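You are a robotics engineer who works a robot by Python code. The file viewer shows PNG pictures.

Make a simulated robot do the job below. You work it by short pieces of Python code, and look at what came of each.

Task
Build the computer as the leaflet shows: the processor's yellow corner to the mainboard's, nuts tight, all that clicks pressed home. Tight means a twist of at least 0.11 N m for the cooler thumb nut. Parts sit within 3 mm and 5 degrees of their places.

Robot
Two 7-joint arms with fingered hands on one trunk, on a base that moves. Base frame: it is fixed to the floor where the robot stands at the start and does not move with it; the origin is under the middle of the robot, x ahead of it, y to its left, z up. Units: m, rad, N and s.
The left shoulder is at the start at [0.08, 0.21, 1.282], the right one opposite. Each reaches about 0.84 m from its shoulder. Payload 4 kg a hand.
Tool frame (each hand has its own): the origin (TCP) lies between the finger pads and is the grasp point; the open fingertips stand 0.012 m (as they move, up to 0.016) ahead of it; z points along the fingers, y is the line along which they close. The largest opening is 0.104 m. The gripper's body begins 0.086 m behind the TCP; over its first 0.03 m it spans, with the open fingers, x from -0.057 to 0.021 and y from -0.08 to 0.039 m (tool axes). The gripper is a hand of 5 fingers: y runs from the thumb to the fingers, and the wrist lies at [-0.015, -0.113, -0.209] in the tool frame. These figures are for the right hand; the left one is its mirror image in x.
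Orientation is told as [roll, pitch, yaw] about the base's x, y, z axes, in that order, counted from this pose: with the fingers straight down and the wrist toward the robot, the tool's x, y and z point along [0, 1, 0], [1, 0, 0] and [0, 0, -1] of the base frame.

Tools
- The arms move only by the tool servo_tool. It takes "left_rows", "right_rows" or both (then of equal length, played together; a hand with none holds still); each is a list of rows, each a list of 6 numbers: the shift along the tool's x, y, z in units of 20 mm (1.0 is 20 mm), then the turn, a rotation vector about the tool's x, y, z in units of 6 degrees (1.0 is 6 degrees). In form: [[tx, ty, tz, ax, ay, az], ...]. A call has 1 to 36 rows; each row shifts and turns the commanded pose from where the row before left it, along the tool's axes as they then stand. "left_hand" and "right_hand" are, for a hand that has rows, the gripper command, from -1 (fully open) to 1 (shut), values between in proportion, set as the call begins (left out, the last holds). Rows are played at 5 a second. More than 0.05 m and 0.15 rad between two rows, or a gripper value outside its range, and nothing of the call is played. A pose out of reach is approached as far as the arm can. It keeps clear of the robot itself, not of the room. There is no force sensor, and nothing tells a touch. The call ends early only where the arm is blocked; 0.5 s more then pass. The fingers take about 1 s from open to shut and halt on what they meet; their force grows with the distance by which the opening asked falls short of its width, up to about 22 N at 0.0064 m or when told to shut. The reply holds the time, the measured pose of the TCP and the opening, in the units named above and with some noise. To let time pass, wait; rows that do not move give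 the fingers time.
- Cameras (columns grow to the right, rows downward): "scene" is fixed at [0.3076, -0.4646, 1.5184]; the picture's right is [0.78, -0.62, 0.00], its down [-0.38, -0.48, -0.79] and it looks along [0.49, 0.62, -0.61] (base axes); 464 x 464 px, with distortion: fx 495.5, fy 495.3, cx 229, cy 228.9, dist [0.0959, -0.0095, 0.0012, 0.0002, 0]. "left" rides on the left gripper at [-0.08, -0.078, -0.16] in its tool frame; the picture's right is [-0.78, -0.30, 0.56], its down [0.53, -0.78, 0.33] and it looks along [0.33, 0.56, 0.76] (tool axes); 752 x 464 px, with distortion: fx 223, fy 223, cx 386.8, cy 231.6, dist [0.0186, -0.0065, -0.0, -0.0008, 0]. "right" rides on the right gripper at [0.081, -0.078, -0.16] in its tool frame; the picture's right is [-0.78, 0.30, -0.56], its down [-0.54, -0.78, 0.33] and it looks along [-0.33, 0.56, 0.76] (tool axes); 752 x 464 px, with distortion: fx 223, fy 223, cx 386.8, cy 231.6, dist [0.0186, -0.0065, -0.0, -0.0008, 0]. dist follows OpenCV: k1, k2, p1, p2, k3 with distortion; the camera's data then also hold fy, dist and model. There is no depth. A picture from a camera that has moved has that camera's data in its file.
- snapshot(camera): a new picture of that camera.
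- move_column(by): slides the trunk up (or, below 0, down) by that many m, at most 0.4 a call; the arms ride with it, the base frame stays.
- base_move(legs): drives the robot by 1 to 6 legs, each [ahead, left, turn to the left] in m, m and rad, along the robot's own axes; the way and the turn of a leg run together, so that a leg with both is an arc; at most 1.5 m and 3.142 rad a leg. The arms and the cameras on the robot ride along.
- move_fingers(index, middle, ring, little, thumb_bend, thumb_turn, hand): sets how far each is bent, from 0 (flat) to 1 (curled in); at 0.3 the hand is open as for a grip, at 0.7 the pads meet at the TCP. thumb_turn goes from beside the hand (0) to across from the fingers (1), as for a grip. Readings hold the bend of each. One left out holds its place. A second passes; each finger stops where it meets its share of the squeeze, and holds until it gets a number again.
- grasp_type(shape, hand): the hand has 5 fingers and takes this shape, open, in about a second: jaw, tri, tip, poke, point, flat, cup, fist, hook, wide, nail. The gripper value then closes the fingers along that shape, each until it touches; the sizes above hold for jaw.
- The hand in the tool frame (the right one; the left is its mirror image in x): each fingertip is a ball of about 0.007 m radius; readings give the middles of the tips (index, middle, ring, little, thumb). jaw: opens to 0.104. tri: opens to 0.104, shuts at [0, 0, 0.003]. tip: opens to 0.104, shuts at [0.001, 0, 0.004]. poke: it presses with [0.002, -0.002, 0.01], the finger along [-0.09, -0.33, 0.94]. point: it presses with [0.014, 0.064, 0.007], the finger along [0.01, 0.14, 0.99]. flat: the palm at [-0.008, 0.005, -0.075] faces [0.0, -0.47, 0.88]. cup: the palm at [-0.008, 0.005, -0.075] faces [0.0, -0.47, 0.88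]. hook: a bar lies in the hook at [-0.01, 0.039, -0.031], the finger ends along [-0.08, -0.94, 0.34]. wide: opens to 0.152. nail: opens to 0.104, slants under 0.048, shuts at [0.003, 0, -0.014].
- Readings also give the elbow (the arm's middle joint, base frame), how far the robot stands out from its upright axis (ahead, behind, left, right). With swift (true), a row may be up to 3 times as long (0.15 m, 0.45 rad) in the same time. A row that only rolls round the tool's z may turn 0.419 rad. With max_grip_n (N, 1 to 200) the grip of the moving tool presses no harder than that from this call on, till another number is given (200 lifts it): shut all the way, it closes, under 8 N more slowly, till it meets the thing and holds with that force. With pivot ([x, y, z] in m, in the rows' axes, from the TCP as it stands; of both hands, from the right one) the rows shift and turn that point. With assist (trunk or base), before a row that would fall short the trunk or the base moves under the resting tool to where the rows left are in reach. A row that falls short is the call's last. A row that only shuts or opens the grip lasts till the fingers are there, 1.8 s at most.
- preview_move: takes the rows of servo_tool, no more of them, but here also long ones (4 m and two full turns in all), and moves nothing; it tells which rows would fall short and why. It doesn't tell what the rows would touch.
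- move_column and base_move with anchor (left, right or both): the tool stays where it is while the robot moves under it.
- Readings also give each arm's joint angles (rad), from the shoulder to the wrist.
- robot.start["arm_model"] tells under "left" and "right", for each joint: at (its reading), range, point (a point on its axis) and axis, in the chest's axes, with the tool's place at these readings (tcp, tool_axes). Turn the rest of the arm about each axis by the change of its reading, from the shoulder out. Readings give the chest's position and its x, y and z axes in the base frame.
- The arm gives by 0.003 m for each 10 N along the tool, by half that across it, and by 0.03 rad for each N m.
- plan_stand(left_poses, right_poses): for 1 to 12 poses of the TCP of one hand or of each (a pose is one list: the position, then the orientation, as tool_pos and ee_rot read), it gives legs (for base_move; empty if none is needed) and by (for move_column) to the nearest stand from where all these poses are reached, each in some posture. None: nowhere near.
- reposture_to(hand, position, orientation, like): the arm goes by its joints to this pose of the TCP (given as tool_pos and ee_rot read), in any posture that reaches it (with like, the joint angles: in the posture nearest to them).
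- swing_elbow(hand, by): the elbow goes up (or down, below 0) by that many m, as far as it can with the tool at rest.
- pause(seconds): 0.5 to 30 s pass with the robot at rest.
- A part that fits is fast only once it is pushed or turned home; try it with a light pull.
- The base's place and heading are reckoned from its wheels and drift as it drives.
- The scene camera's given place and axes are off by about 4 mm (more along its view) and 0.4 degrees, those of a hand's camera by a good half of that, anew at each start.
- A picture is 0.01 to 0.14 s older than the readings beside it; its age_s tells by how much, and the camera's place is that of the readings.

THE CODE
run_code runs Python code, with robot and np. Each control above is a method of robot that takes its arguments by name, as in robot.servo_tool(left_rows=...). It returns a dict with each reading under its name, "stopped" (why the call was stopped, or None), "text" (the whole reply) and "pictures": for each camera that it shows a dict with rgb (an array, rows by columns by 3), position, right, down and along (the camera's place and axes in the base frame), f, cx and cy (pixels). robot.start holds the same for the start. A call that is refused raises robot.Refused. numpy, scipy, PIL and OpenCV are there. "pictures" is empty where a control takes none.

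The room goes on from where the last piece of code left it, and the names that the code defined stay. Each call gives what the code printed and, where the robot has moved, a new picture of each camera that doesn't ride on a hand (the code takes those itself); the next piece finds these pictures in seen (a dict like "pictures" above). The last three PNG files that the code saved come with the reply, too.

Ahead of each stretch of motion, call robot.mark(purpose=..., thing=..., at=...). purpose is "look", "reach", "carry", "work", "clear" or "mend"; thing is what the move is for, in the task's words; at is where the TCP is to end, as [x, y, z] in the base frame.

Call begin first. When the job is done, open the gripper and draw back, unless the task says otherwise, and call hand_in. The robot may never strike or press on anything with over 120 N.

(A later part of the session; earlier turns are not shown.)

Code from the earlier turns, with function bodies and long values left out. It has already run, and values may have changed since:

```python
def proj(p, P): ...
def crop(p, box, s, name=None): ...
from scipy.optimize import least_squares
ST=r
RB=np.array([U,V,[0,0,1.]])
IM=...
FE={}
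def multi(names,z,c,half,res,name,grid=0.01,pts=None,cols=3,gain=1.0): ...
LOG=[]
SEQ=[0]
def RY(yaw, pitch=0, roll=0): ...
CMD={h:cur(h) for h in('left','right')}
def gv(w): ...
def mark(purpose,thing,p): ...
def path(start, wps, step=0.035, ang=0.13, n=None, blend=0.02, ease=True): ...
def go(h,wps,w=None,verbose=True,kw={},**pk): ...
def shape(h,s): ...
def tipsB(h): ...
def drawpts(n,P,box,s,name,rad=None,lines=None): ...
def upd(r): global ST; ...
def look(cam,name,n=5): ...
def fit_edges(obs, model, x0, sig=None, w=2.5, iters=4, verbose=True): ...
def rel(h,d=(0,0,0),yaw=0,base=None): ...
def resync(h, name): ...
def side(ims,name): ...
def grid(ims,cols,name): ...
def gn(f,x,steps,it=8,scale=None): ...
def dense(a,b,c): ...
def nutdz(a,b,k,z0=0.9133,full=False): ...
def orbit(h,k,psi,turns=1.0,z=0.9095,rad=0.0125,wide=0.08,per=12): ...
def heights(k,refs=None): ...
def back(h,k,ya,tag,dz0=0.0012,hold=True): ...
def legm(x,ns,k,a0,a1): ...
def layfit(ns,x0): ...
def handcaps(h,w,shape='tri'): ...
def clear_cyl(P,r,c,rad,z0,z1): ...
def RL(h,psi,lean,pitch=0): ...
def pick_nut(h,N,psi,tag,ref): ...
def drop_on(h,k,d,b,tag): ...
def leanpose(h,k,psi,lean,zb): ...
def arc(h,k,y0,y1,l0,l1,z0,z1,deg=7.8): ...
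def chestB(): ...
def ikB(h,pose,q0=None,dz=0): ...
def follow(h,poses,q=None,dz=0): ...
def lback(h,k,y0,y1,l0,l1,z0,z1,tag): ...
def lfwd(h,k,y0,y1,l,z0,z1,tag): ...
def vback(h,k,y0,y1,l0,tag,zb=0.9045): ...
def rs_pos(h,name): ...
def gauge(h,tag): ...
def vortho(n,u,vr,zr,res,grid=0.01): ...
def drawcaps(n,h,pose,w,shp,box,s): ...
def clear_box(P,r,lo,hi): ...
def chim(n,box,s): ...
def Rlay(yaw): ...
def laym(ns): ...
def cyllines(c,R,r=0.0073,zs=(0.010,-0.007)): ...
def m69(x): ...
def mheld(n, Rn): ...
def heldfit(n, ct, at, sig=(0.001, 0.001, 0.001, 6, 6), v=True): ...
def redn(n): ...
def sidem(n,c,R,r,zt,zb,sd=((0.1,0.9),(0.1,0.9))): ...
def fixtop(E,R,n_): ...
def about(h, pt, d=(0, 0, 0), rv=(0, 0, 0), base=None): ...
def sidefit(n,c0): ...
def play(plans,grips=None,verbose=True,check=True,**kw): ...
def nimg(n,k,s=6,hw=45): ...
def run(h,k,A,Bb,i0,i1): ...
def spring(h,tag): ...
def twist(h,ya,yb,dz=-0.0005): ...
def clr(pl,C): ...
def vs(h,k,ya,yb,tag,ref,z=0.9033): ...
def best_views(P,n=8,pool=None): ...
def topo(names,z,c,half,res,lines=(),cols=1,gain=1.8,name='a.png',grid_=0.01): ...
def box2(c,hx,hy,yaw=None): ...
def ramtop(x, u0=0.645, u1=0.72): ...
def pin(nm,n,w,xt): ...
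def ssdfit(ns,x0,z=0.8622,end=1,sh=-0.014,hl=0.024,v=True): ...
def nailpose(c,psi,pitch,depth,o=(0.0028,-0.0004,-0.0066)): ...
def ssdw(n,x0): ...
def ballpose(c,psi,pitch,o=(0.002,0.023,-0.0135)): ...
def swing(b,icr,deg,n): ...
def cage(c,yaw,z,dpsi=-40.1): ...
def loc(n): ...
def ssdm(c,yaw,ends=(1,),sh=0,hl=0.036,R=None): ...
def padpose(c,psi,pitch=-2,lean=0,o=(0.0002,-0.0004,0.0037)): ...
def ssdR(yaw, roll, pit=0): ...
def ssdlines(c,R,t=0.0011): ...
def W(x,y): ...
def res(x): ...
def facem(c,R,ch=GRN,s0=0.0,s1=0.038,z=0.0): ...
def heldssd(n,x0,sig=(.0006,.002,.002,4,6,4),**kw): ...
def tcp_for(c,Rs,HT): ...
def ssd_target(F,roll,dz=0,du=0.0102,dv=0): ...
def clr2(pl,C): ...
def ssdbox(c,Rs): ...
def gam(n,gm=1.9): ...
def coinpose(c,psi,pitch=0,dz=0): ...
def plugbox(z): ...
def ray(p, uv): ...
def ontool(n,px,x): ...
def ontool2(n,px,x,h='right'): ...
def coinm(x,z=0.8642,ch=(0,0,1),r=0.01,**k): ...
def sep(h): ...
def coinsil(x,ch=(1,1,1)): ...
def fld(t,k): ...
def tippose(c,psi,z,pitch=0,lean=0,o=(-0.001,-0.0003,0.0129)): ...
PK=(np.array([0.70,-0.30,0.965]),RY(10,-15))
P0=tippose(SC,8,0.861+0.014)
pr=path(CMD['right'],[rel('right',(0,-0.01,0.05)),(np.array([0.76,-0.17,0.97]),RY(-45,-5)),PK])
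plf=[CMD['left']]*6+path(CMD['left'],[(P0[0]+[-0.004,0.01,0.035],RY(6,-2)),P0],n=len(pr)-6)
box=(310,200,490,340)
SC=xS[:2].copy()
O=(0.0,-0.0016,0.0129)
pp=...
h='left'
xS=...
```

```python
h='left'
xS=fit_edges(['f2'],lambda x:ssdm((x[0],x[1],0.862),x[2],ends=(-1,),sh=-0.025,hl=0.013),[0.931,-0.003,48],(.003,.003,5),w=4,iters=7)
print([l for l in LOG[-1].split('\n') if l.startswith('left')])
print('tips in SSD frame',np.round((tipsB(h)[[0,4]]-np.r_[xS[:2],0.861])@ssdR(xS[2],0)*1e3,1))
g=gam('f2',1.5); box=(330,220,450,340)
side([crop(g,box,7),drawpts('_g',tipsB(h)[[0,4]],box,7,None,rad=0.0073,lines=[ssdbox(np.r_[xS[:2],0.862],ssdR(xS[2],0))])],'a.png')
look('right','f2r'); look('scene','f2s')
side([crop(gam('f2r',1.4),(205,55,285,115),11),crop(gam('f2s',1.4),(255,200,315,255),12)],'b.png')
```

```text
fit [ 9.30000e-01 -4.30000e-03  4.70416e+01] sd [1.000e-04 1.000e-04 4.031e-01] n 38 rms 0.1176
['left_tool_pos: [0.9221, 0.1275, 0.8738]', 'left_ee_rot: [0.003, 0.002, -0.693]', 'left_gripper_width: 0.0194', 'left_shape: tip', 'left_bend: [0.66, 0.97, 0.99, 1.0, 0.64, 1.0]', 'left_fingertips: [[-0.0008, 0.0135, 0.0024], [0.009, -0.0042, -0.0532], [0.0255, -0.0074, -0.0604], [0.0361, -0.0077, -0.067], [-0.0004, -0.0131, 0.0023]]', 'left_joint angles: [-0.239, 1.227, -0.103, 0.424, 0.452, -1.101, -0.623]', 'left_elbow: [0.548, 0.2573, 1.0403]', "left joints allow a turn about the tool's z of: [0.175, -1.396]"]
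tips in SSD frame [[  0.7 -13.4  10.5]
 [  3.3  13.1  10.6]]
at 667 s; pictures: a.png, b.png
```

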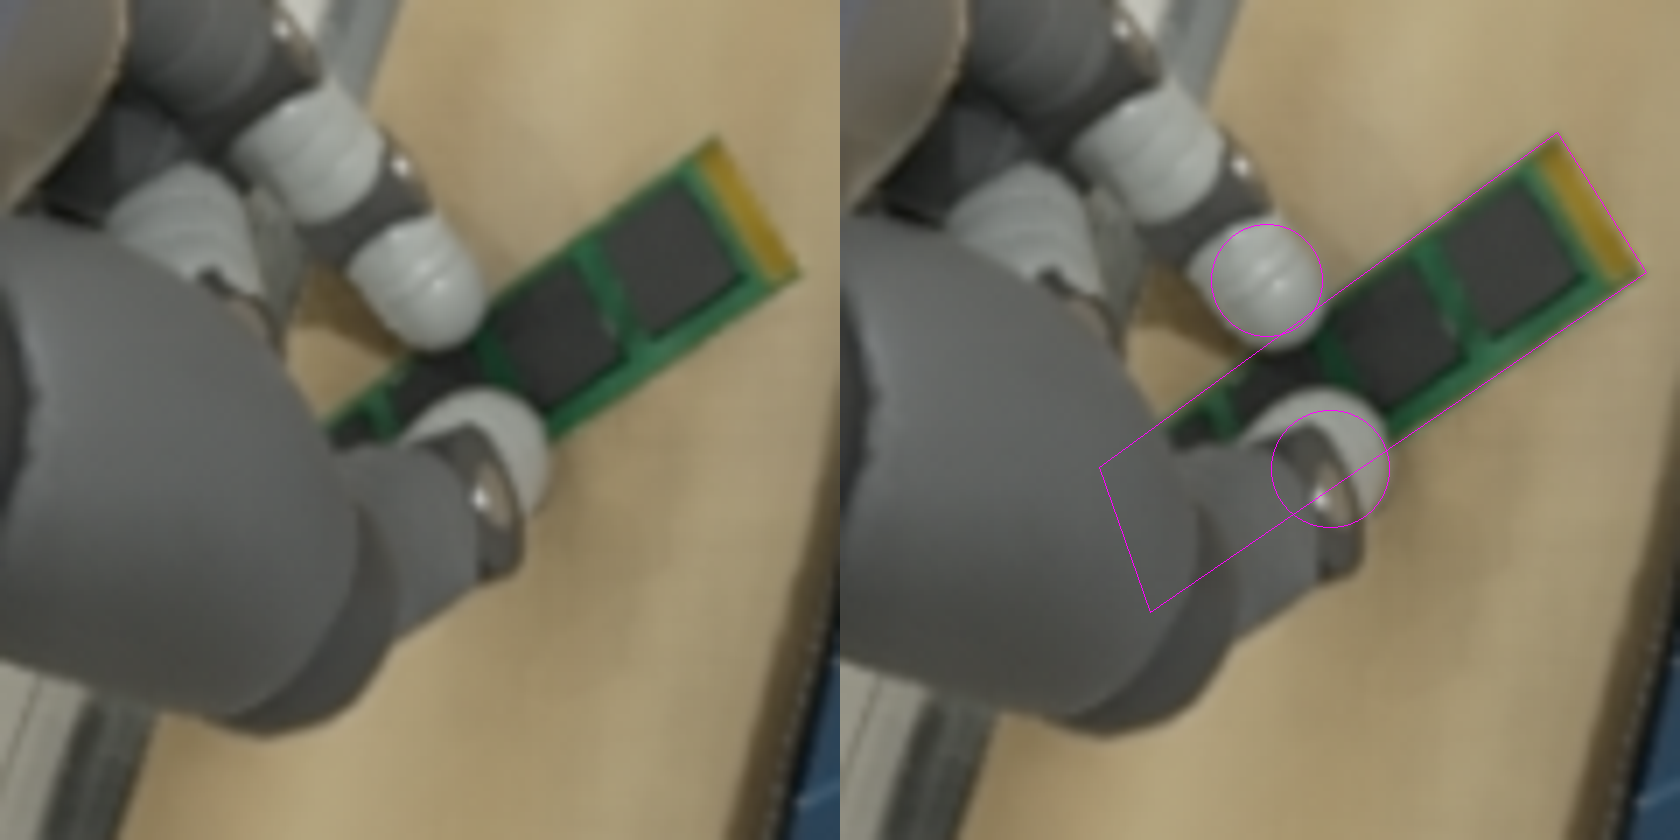

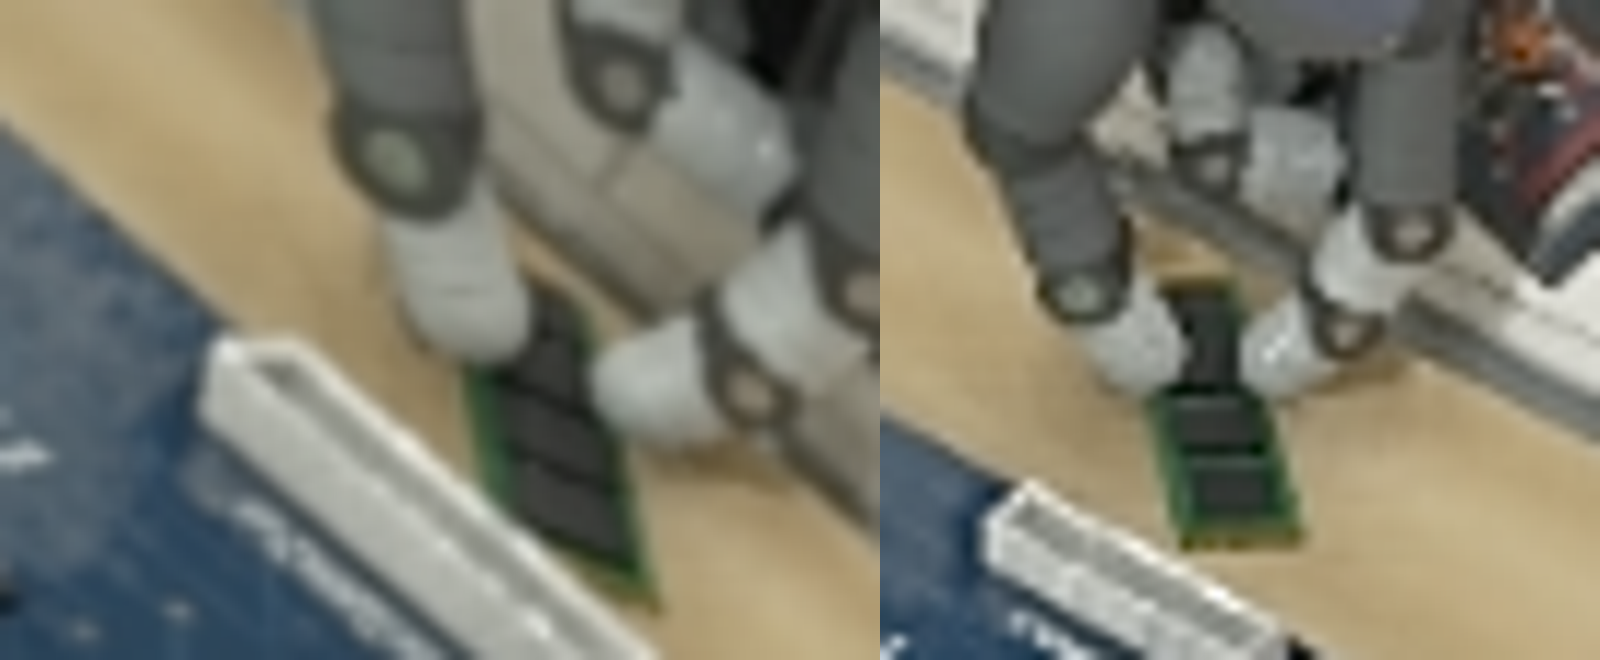

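```python
h='left'
p0=tippose(SC,-48,0.8603,o=O); c1=np.array([0.9335,0.035])
pp=path(CMD[h],[tippose(c1,-9,0.8603,o=O)],n=8)
play({h:pp})
look('left','f3'); print(loc('f3')); print(np.array(ST['left_fingertips'])[[0,4]].tolist(),np.round(tipsB(h)[[0,4]],4))
look('scene','f3s')
multi(['f3','f3s'],0.862,(0.933,0.03),(0.04,0.055),0.00014,'a.png',gain=1.3,pts=[t[:2] for t in tipsB(h)[[0,4]]])
```

```text
left pos [0.9353 0.0344 0.8745] rpy [-0.03  0.05 -8.75] w 0.0215 cmd-meas [-0.3  0.3 -1.3] [ 0.02 -0.05 -0.25] t 668.8
(array([0.93469167, 0.03453715, 0.87408179]), array([[ 1.51859784e-01,  9.88401831e-01,  6.53204357e-04],
       [ 9.88401996e-01, -1.51859956e-01,  2.21281545e-04],
       [ 3.17910669e-04,  6.12024722e-04, -9.99999762e-01]]))
[[-0.0003, 0.0171, 0.0047], [0.0001, -0.0191, 0.0031]] [[0.9522 0.0315 0.8698]
 [0.9165 0.0374 0.8715]]
at 669 s; pictures: scene, a.png
```

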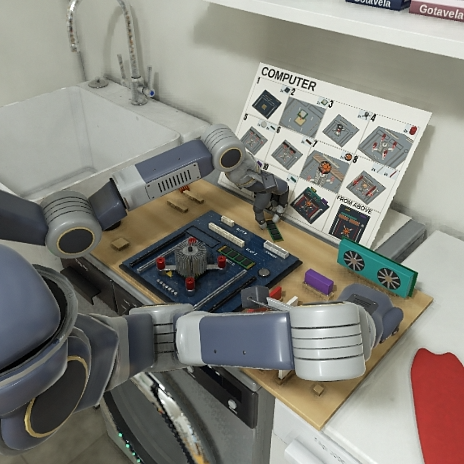

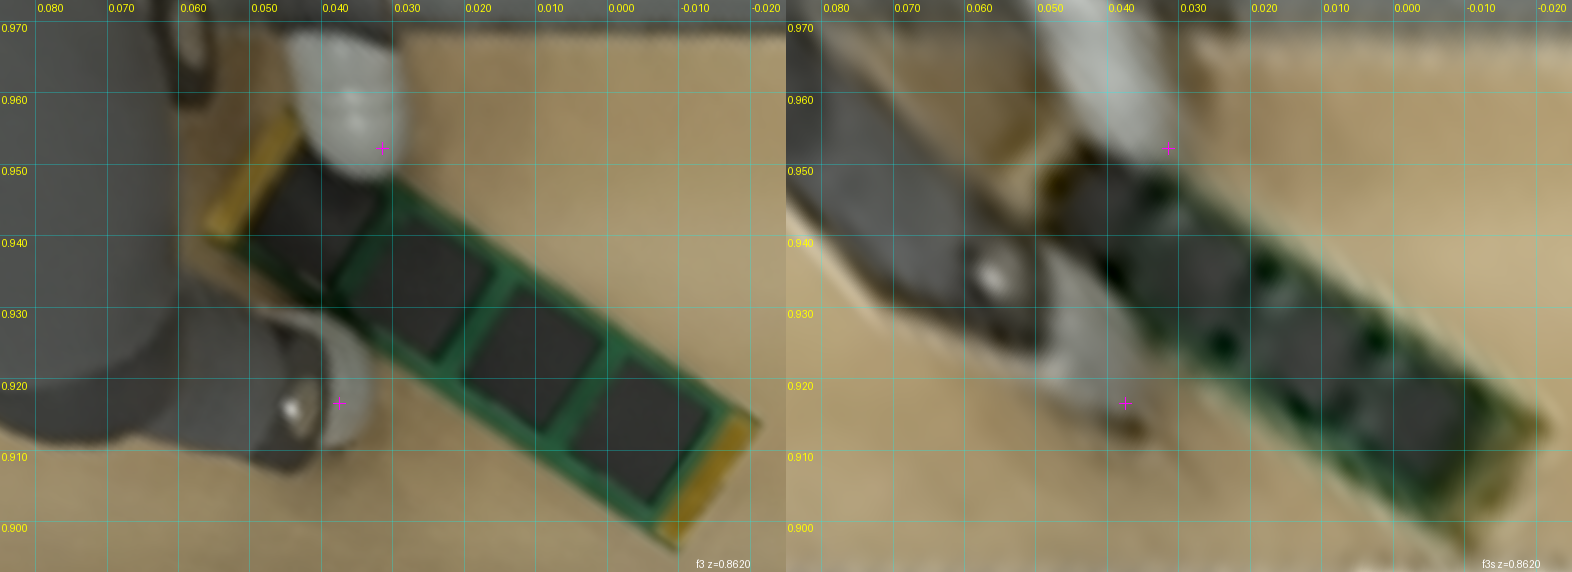

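```python
h='left'
xS=fit_edges(['f3'],lambda x:ssdm((x[0],x[1],0.862),x[2],ends=(-1,),sh=-0.012,hl=0.026),[0.9265,0.0175,56.5],(.003,.003,5),w=4,iters=7)
rs_pos(h,'f3'); CMD[h]=(CMD[h][0]-[0,0,0.0006],CMD[h][1])
def thumbpose(c,psi,z=0.8600,pitch=-3): return tippose(c,psi,z,pitch=pitch,o=(0.0,-0.0191,0.0129))
def ax(y): return np.array([np.cos(np.radians(y)),np.sin(np.radians(y))])
Fp=xS[:2]+0.038*ax(xS[2])
def tp(y,L=0.0132): return Fp-0.058*ax(y)+L*ax(y+90)
pp=path(CMD[h],[thumbpose(tp(xS[2],0.0175),-12)],n=4)+[thumbpose(tp(y),-12+(y-57)*0.25) for y in np.linspace(xS[2]+2,86.5,6)]
print([np.round(p,4).tolist() for p,_ in pp])
play({h:pp})
look('left','f4'); print(loc('f4')); print(np.array(ST['left_fingertips'])[[0,4]].tolist(),np.round(tipsB(h)[[0,4]],4))
look('scene','f4s')
multi(['f4','f4s'],0.862,(0.94,0.01),(0.04,0.055),0.00014,'a.png',gain=1.3,pts=[t[:2] for t in tipsB(h)[[0,4]]])
```

```text
fit [9.26900e-01 1.73000e-02 5.59381e+01] sd [1.000e-04 1.000e-04 1.426e-01] n 68 rms 0.1607
resync [-0.4 -0.2  0.9]
[[0.9327, 0.0309, 0.8735], [0.9269, 0.0206, 0.8737], [0.9212, 0.0103, 0.8738], [0.9192, 0.0067, 0.8739], [0.9242, 0.0029, 0.8739], [0.9287, -0.0006, 0.8739], [0.9336, -0.0037, 0.8739], [0.9387, -0.0062, 0.8739], [0.9442, -0.0083, 0.8739], [0.9498, -0.0098, 0.8739]]
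left pos [ 0.9504 -0.0103  0.8746] rpy [ 0.19 -2.65 -4.45] w 0.0212 cmd-meas [-0.6  0.5 -0.7] [-0.22 -0.33 -0.19] t 671.2
(array([ 0.95036398, -0.00994922,  0.8748083 ]), array([[ 7.69549512e-02,  9.95956370e-01,  4.63556368e-02],
       [ 9.97029278e-01, -7.70228170e-02, -3.23029033e-04],
       [ 3.24871891e-03,  4.62427858e-02, -9.98924947e-01]]))
[[-0.0003, 0.0171, 0.0047], [0.0003, -0.0185, 0.0032]] [[ 0.9676 -0.0119  0.8707]
 [ 0.9321 -0.0086  0.8705]]
at 671 s; pictures: scene, a.png
```

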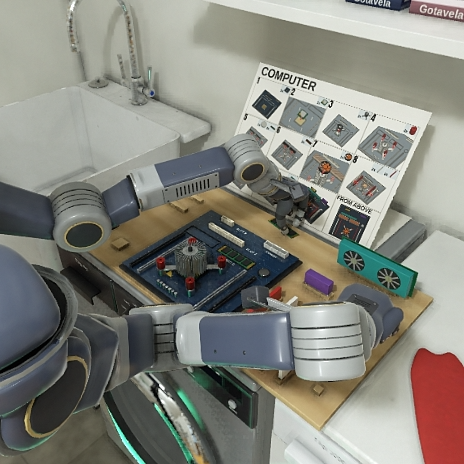

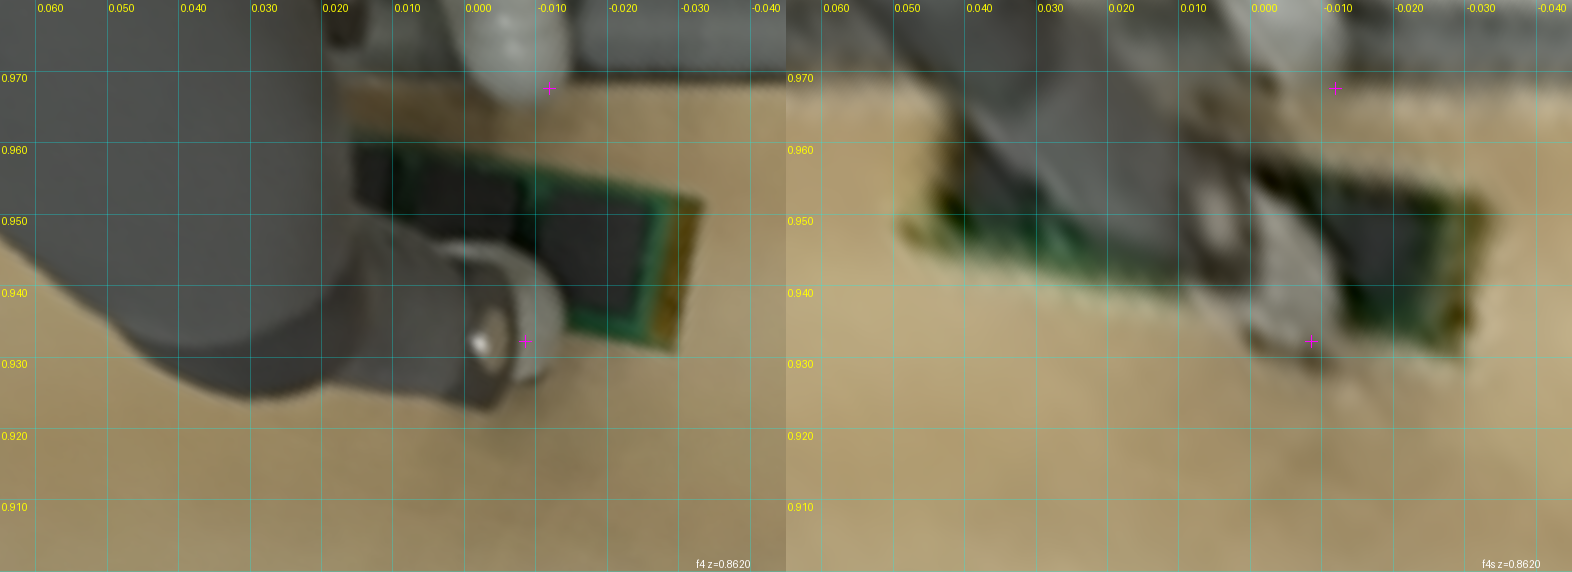

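```python
h='left'
xS=fit_edges(['f4'],lambda x:ssdm((x[0],x[1],0.862),x[2],ends=(-1,),sh=-0.030,hl=0.008)+ssdm((x[0],x[1],0.862),x[2],ends=(),sh=-0.018,hl=0.018)[1:],[0.949,0.008,79],(.003,.003,5),w=3,iters=7)
rs_pos(h,'f4'); CMD[h]=(CMD[h][0]-[0,0,0.0008],CMD[h][1])
def pusher(c,y,s=-0.042,z=0.8595): return tippose(np.array(c)+s*ax(y),y-90,z,pitch=-2,o=(0.0,-0.0008,0.0129))
c0=xS[:2].copy(); y0=xS[2]
go(h,[rel(h,(-0.001,-0.002,0.0075))],n=1,verbose=False)
play({h:path(CMD[h],[pusher(c0,y0,-0.052,0.867)],n=3)+[pusher(c0,y0,-0.052,0.8635)]},{h:gv(0.003)})
look('left','f5'); print(loc('f5')); print(np.array(ST['left_fingertips'])[[0,4]].tolist(),np.round(tipsB(h)[[0,4]],4))
look('scene','f5s')
multi(['f5','f5s'],0.862,(0.945,0.0),(0.04,0.06),0.00015,'a.png',gain=1.3,pts=[t[:2] for t in tipsB(h)[[0,4]]]+[q[:2] for q in ssdbox(np.r_[c0,0],ssdR(y0,0))])
```

```text
fit [9.49300e-01 7.40000e-03 7.84467e+01] sd [1.000e-04 1.000e-04 2.966e-01] n 43 rms 0.1073
resync [ 0.6 -0.2  0.9]
left pos [ 0.9405 -0.0436  0.8771] rpy [  0.19  -1.94 -11.23] w 0.004 cmd-meas [-1.3  0.  -0.6] [-0.2  -0.02 -0.33] t 673.3
(array([ 0.93980154, -0.04308135,  0.87692842]), array([[ 0.19385324,  0.98046014,  0.03344907],
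       [ 0.98102173, -0.19388332, -0.0023729 ],
       [ 0.00415868,  0.03327426, -0.99943761]]))
[[-0.0006, 0.0069, 0.0035], [-0.0008, -0.0069, 0.0022]] [[ 0.9473 -0.0456  0.8738]
 [ 0.9337 -0.0431  0.8746]]
at 673 s; pictures: scene, a.png
```

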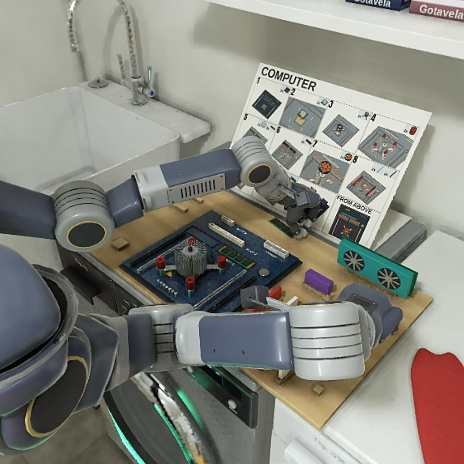

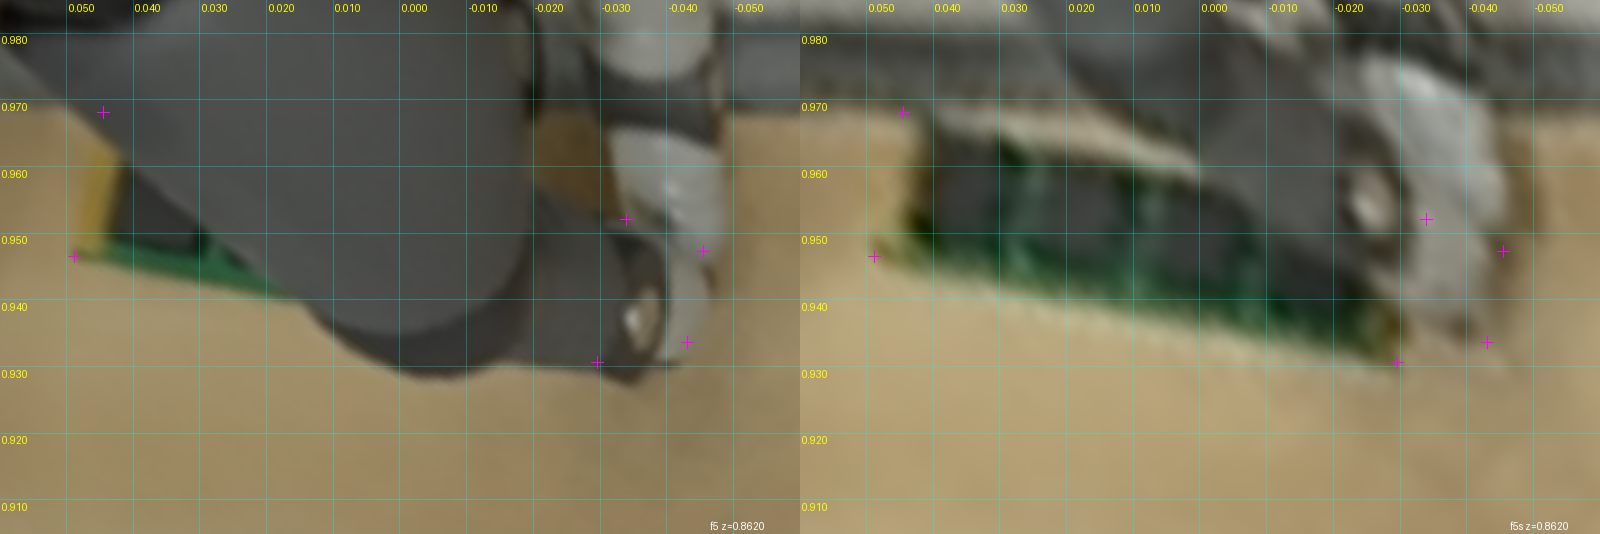

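```python
h='left'
rs_pos(h,'f5')
mark('work','SSD',(0.958,0.35,0.873))
def arcp(c,y,y1,L,n):
    out=[]; c=np.array(c,float); m=200; 
    for i in range(1,m+1):
        yy=y+(y1-y)*(i-.5)/m; c=c+ax(yy)*L/m; out.append((c.copy(),y+(y1-y)*i/m))
    w=np.ones(n); w[0]=0.5; w[-1]=0.5; s=np.cumsum(w)/w.sum()
    return [out[int(round(t*m))-1] for t in s]
A=arcp(c0,y0,89.5,0.068,5)
pp=[CMD[h],pusher(c0,y0,-0.050,0.8612),pusher(c0,y0,-0.044)]+[pusher(c,y) for c,y in A]
play({h:pp},{h:gv(0.0072)})
def pushlook(n,c,y):
    look('left',n); print(loc(n)[0],np.array(ST['left_fingertips'])[[0,4]].tolist(),np.round(tipsB('left')[[0,4]],4).tolist()); look('scene',n+'s',n=8)
    multi([n,n+'s'],0.862,(c[0]-0.003,c[1]-0.005),(0.035,0.06),0.00015,'a.png',gain=1.3,pts=[t[:2] for t in tipsB('left')[[0,4]]]+[q[:2] for q in ssdbox(np.r_[c,0],ssdR(y,0))])
pushlook('f6',*A[-1]); print(A[-1])
```

```text
resync [0.5 0.5 0.5]
left pos [0.9548 0.0315 0.8747] rpy [ 0.02 -2.02 -0.21] w 0.0083 cmd-meas [ 1.7  1.4 -2.3] [-0.02  0.02 -0.29] t 675.3
[0.9554722  0.0320008  0.87412375] [[-0.0013, 0.0102, 0.0048], [0.0009, -0.011, 0.003]] [[0.9651, 0.0302, 0.8703], [0.9439, 0.0324, 0.8714]]
(array([0.95646782, 0.07494406]), np.float64(89.5))
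at 675 s; pictures: scene, a.png
```

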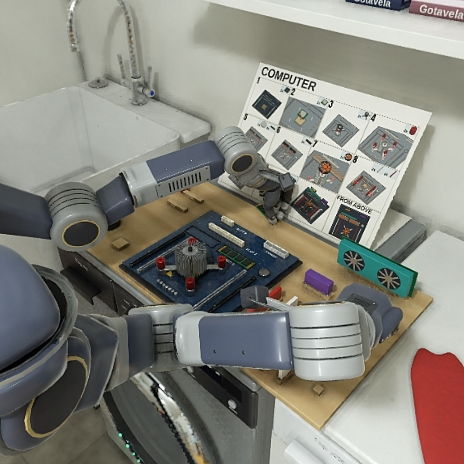

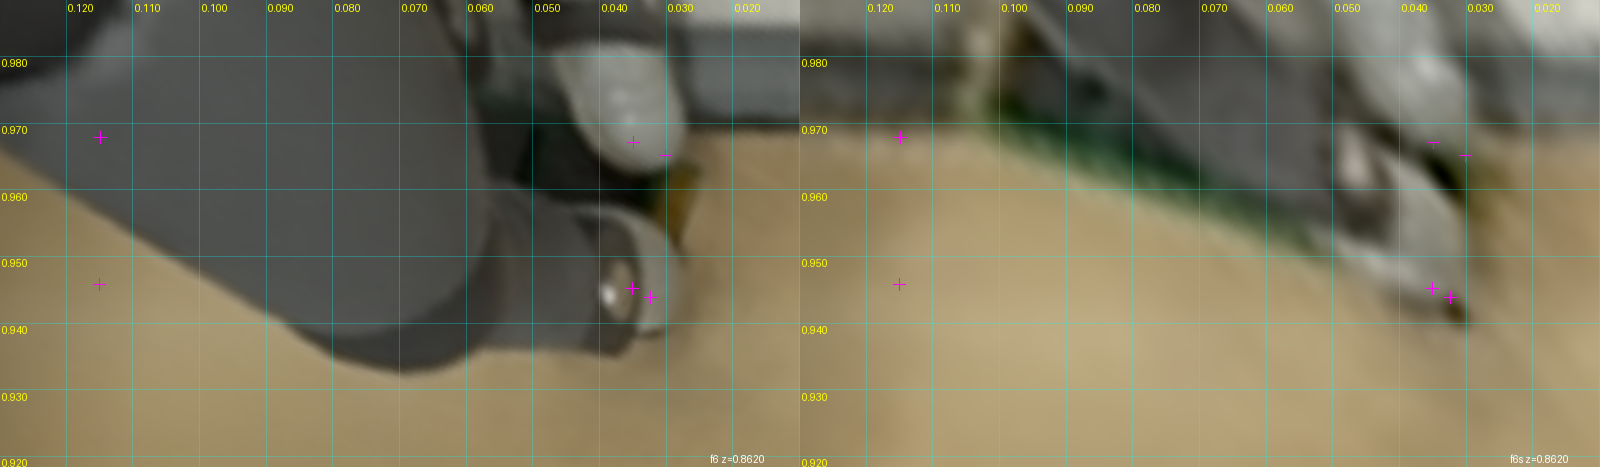

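```python
look('right','f6r',n=8); loc('f6r')
def edgem(x,v0=-0.06,v1=0.02): return [(np.array([x[0]+x[1]*(v0-0.066),v0,0.861]),np.array([x[0]+x[1]*(v1-0.066),v1,0.861]),(1,0,-0.5),np.array([1.,0,0]))]
xe=fit_edges(['f6'],lambda x:edgem(x),[0.9695,0.0087],(.003,.002))
xe2=fit_edges(['c1l'],lambda x:edgem(x,-0.05,0.2),[0.9695,0.0087],(.003,.02))
xe3=fit_edges(['f6s'],lambda x:edgem(x,0.11,0.2)+edgem(x,-0.08,0.02),[0.9695,0.0087],(.003,.02))
def m6(x):
    R=ssdR(x[2],0); c=np.array([x[0],x[1],0.862]); ex,ey=R[:,0],R[:,1]
    return [(c+ey*0.011-ex*0.012,c+ey*0.011+ex*0.028,(-1,0,0),ey,['f6s']),(c-ex*0.0397-ey*0.010,c-ex*0.0397+ey*0.001,(0,0,-1),-ex,['f6']),(c-ey*0.011-ex*0.022,c-ey*0.011-ex*0.012,(-1,0,0),-ey,['f6'])]
xS=fit_edges(['f6','f6s'],m6,[0.9674,0.066,68.5],(.003,.003,5),w=2.5,iters=6)
L=[ssdbox(np.r_[xS[:2],0.862],ssdR(xS[2],0)),np.array([[xe[0]-0.0009,-0.04,0.861],[xe[0]+0.0009,0.17,0.861]])]
ims=[]
for n,hw,s in (('f6',(55,45),7),('f6s',(32,26),12),('f6r',(32,26),12)):
    c=proj(IM[n],np.r_[xS[:2]-[0,0.015],0.865])[0].astype(int); box=(c[0]-hw[0],c[1]-hw[1],c[0]+hw[0],c[1]+hw[1]); g=gam(n,1.6)
    ims+= [crop(g,box,s),drawpts('_g',None,box,s,None,lines=L)]
ims=[i.resize((640,520)) for i in ims]
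grid([ims[0],ims[2],ims[4],ims[1],ims[3],ims[5]],3,'a.png')
```

```text
fit [0.9696 0.0093] sd [0.0001 0.0014] n 46 rms 0.0767
fit [0.9697 0.0088] sd [0.0001 0.0009] n 92 rms 0.1028
fit [0.9694 0.0095] sd [0.0002 0.0018] n 36 rms 0.0803
fit [9.66200e-01 6.52000e-02 7.08369e+01] sd [2.000e-04 2.000e-04 8.063e-01] n 15 rms 0.1883
at 675 s; pictures: a.png
```

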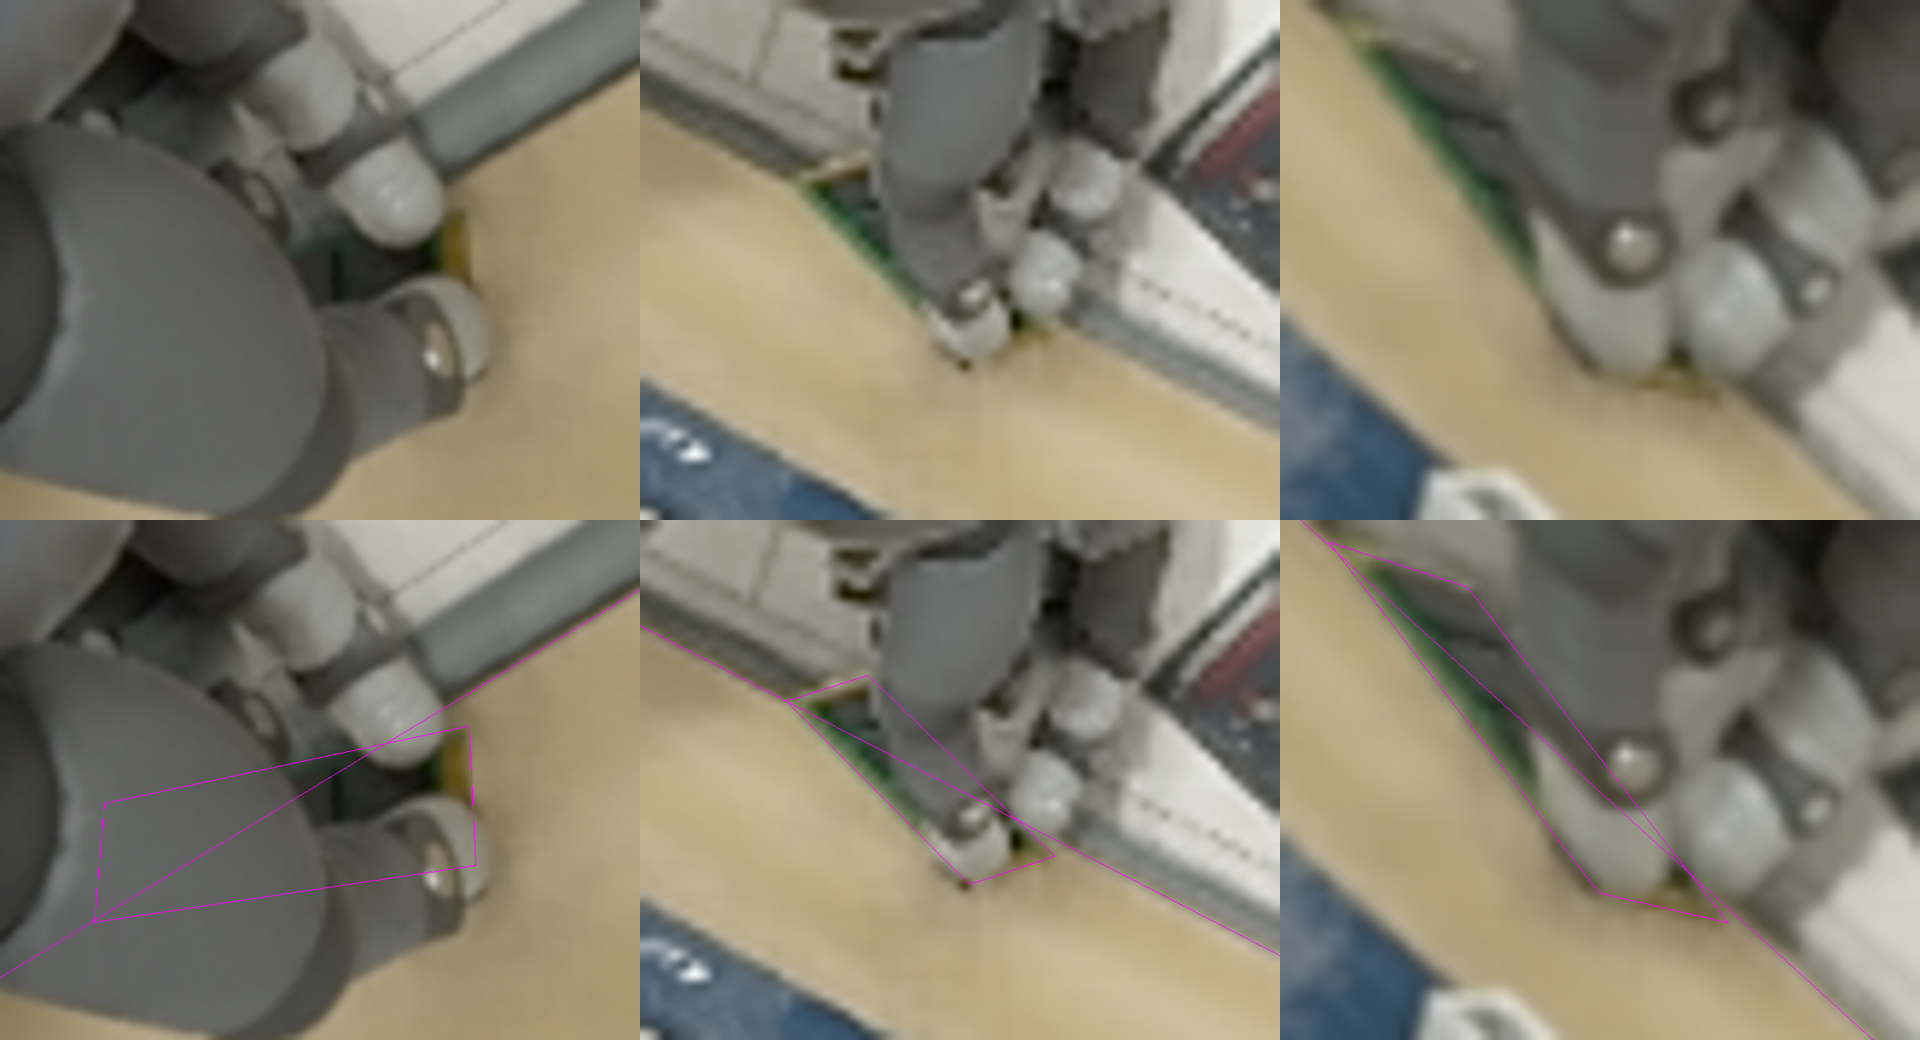

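```python
h='left'
mark('mend','SSD',(0.88,0.05,0.89))
play({h:[rel(h,(0,-0.0005,0.003)),rel(h,(0,-0.001,0.008))]})
look('left','f7'); loc('f7'); look('scene','f7s',n=6)
def m7(x,n):
    R=ssdR(x[2],0); c=np.array([x[0],x[1],0.862]); ex,ey=R[:,0],R[:,1]
    return [(c+ey*0.011-ex*0.012,c+ey*0.011+ex*0.028,(-1,0,0),ey,[n+'s']),(c-ex*0.0397-ey*0.010,c-ex*0.0397+ey*0.001,(0,0,-1),-ex,[n])]
x7=fit_edges(['f7','f7s'],lambda x:m7(x,'f7'),xS,(.003,.003,5),w=2.5,iters=6)
if x7[0]<0.9675 and abs(x7[2]-xS[2])<4:
    go(h,[rel(h,(-0.005,0,0.015)),(np.array([0.880,0.052,0.915]),RY(-19,17))],n=6)
    r=upd(robot.move_fingers(index=0.15,middle=0.15,ring=1,little=1,thumb_bend=0.95,thumb_turn=1,hand='left')); print(ST['left_bend'],ST['left_fingertips'],np.round(tipsB(h),4))
look('left','f8'); print(loc('f8')); look('scene','f8s',n=6); look('right','f8r')
side([crop(gam('f8',1.4),(250,130,520,360),3),crop(gam('f8s',1.4),(210,160,320,260),7),crop(gam('f8r',1.4),(150,10,270,110),7)],'a.png')
```

```text
left pos [0.9565 0.0326 0.8797] rpy [ 0.21 -1.95 -0.11] w 0.009 cmd-meas [-0.  -0.6  0.7] [-0.21 -0.05 -0.4 ] t 676.1
fit [9.66200e-01 6.61000e-02 6.97717e+01] sd [4.0000e-04 2.0000e-04 1.4224e+00] n 11 rms 0.1128
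left pos [0.8793 0.0523 0.9157] rpy [  0.27  16.82 -18.71] w 0.0089 cmd-meas [ 0.7 -0.3 -0.7] [-0.19  0.25 -0.21] t 677.7
[0.33, 0.78, 1.0, 1.0, 1.0, 0.95] [[-0.0063, 0.0555, 0.0032], [0.0106, 0.0095, -0.0232], [0.0247, -0.0097, -0.0627], [0.0359, -0.0087, -0.0668], [-0.0091, 0.0308, -0.0245]] [[0.9269 0.0294 0.8962]
 [0.8978 0.0569 0.9348]
 [0.8957 0.0723 0.9783]
 [0.9013 0.0822 0.9819]
 [0.9112 0.0316 0.9298]]
(array([0.8788627 , 0.05145463, 0.91515171]), array([[ 0.32064918,  0.90723891, -0.2722162 ],
       [ 0.94718808, -0.30580201,  0.09653945],
       [ 0.00434008, -0.28879524, -0.95738105]]))
at 679 s; pictures: scene
```

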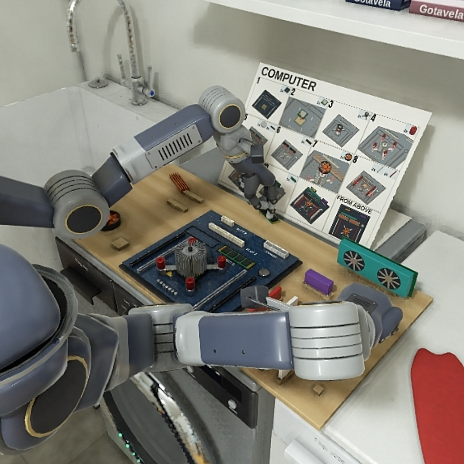

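```python
h='left'
r=upd(robot.move_fingers(index=0.15,middle=0.15,thumb_bend=0.45,thumb_turn=0.15,hand='left')); print(ST['left_bend'],ST['left_fingertips'],np.round(tipsB(h),4))
look('left','f8'); print(loc('f8')); look('scene','f8s',n=6); look('right','f8r')
side([crop(gam('f8',1.4),(250,130,520,360),3),crop(gam('f8s',1.4),(210,160,320,260),7),crop(gam('f8r',1.4),(150,10,270,110),7)],'d.png')
```

```text
[0.15, 0.49, 1.0, 1.0, 0.45, 0.7] [[-0.0098, 0.0782, -0.0081], [0.01, 0.0384, -0.0049], [0.0247, -0.0097, -0.0627], [0.0358, -0.0097, -0.0668], [-0.0463, -0.031, -0.0043]] [[0.9494 0.0181 0.9004]
 [0.9188 0.0493 0.9089]
 [0.8956 0.0723 0.9783]
 [0.9003 0.0825 0.9822]
 [0.8376 0.0173 0.9282]]
(array([0.87885529, 0.0514623 , 0.91512031]), array([[ 0.32073312,  0.90712704, -0.27248999],
       [ 0.94715961, -0.30584894,  0.09667003],
       [ 0.00435122, -0.2890968 , -0.95728998]]))
at 680 s; pictures: scene
```

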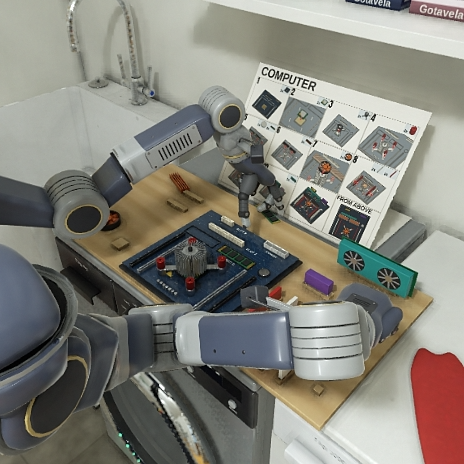

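```python
h='left'
r=robot.snapshot(camera='left'); ST={**ST,**{k:v for k,v in r.items() if k!='pictures'}}
print(ST['t'],ST['left_bend'],ST['left_fingertips'],np.round(tipsB(h),4))
look('left','f8'); print(loc('f8')); look('scene','f8s',n=6); look('right','f8r')
ims=[crop(gam('f8',1.4),(250,130,520,360),3),crop(gam('f8s',1.4),(210,160,320,260),7),crop(gam('f8r',1.4),(150,10,270,110),7)]
print([i.size for i in ims])
grid([i.resize((640,560)) for i in ims],3,'a.png')
```

```text
680.3 [0.15, 0.49, 1.0, 1.0, 0.45, 0.7] [[-0.0098, 0.0782, -0.0081], [0.01, 0.0384, -0.0049], [0.0247, -0.0097, -0.0627], [0.0358, -0.0097, -0.0668], [-0.0463, -0.031, -0.0043]] [[0.9494 0.0181 0.9004]
 [0.9188 0.0493 0.9089]
 [0.8956 0.0723 0.9783]
 [0.9003 0.0825 0.9822]
 [0.8376 0.0173 0.9282]]
(array([0.87885194, 0.0514362 , 0.91511555]), array([[ 0.32059604,  0.90718036, -0.27247381],
       [ 0.9472055 , -0.30568677,  0.09673334],
       [ 0.00446294, -0.28910102, -0.95728819]]))
[(810, 690), (770, 700), (840, 700)]
at 680 s; pictures: a.png
```

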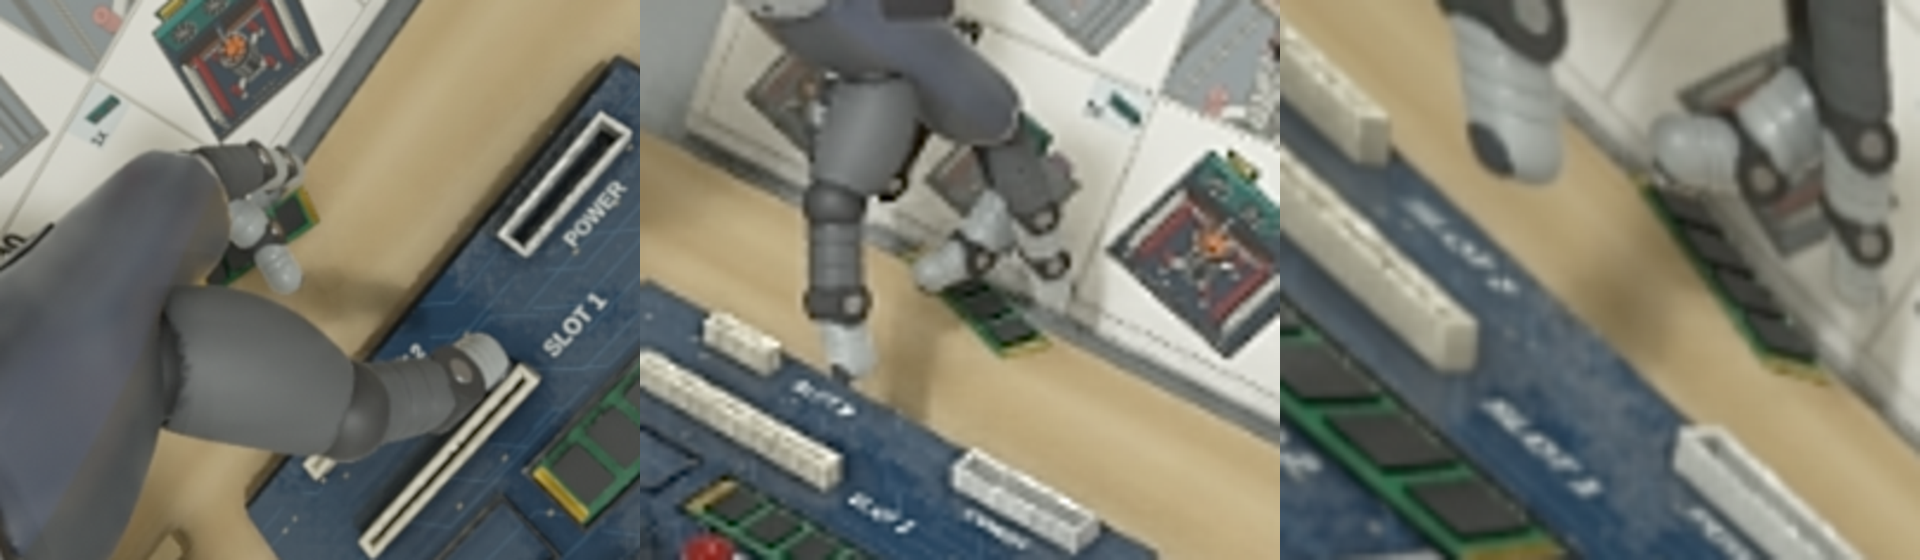

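```python
h='left'
r=upd(robot.pause(seconds=1.0)); print(ST['t'],ST['left_bend'],ST['left_fingertips']); print(r['text'][:200])
```

```text
681.3 [0.15, 0.28, 1.0, 1.0, 0.34, 0.67] [[-0.0098, 0.0782, -0.0081], [0.0097, 0.063, -0.002], [0.0247, -0.0097, -0.0627], [0.0358, -0.0097, -0.0668], [-0.0635, -0.0385, -0.0139]]
t: 681.3
left_tool_pos: [0.8636, 0.1731, 0.9157]
left_ee_rot: [0.004, 0.293, -0.184]
left_gripper_width: 0.1142
left_shape: fingers
left_bend: [0.15, 0.28, 1.0, 1.0, 0.34, 0.67]
left_fingertips: [[-0.
at 681 s; pictures: scene
```

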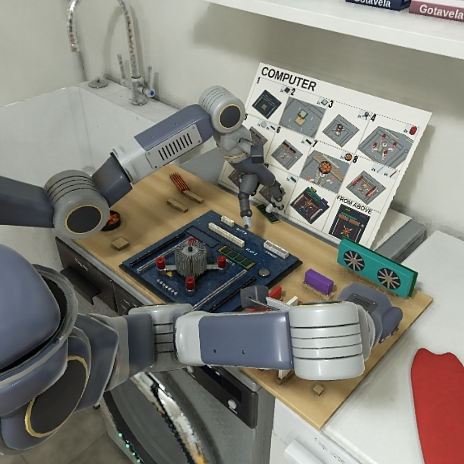

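```python
h='left'
def twopose(c,y,z,T=None,pitch=17):
    T=np.array(ST['left_fingertips'])[:2] if T is None else T
    def f_(x):
        d=RY(x[0],pitch,x[1])@(T[1]-T[0]); return [d[2]*1e3,np.degrees(np.arctan2(d[1],d[0]))-y]
    x=least_squares(f_,[y-90,0]).x; R=RY(x[0],pitch,x[1]); return (np.r_[c[0],c[1],z]-R@T.mean(0),R)
T0=np.array([[-0.0098,0.0782,-0.0081],[0.0097,0.080,-0.009]])
cS=np.array([0.9662,0.0656]); yS=70.3
G=cS-0.0180*ax(yS)+0.0015*ax(yS+90)
go(h,[twopose(G,yS,0.884,T0)],n=6)
look('left','f9'); print(loc('f9')); print(ST['left_bend'],ST['left_fingertips'],np.round(tipsB(h),4)); look('scene','f9s',n=6); look('right','f9r')
def three(n,c,pts=None,L=None):
    ims=[]
    for m,hw in ((n,(55,45)),(n+'s',(36,29)),(n+'r',(36,29))):
        if m not in IM: continue
        q=proj(IM[m],np.array(c))[0].astype(int); box=(max(0,q[0]-hw[0]),max(0,q[1]-hw[1]),q[0]+hw[0],q[1]+hw[1]); g=gam(m,1.5)
        ims.append(drawpts('_g',pts,box,8,None,rad=0.0073,lines=L).resize((640,520)))
    grid(ims,3,'a.png')
three('f9',np.r_[cS,0.872],tipsB(h)[:2],[ssdbox(np.r_[cS,0.862],ssdR(yS,0))])
```

```text
left pos [0.8822 0.0668 0.8995] rpy [ -1.01  17.22 -13.94] w 0.1175 cmd-meas [ 0.8  1.4 -0.6] [-0.07 -0.21 -0.25] t 683.0
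(array([0.88218339, 0.06745307, 0.89867809]), array([[ 0.23598741,  0.92726202, -0.29068038],
       [ 0.97162179, -0.2301245 ,  0.05471577],
       [-0.01615682, -0.29534363, -0.95525447]]))
[0.15, 0.15, 1.0, 1.0, 0.34, 0.59] [[-0.0098, 0.0782, -0.0081], [0.0104, 0.0842, -0.0026], [0.0247, -0.0097, -0.0627], [0.0358, -0.0097, -0.0668], [-0.0729, -0.037, -0.0207]] [[0.9547 0.0388 0.8842]
 [0.9634 0.0574 0.8769]
 [0.8973 0.0896 0.9618]
 [0.9011 0.1002 0.9656]
 [0.8367 0.0034 0.9315]]
at 683 s; pictures: scene, a.png
```

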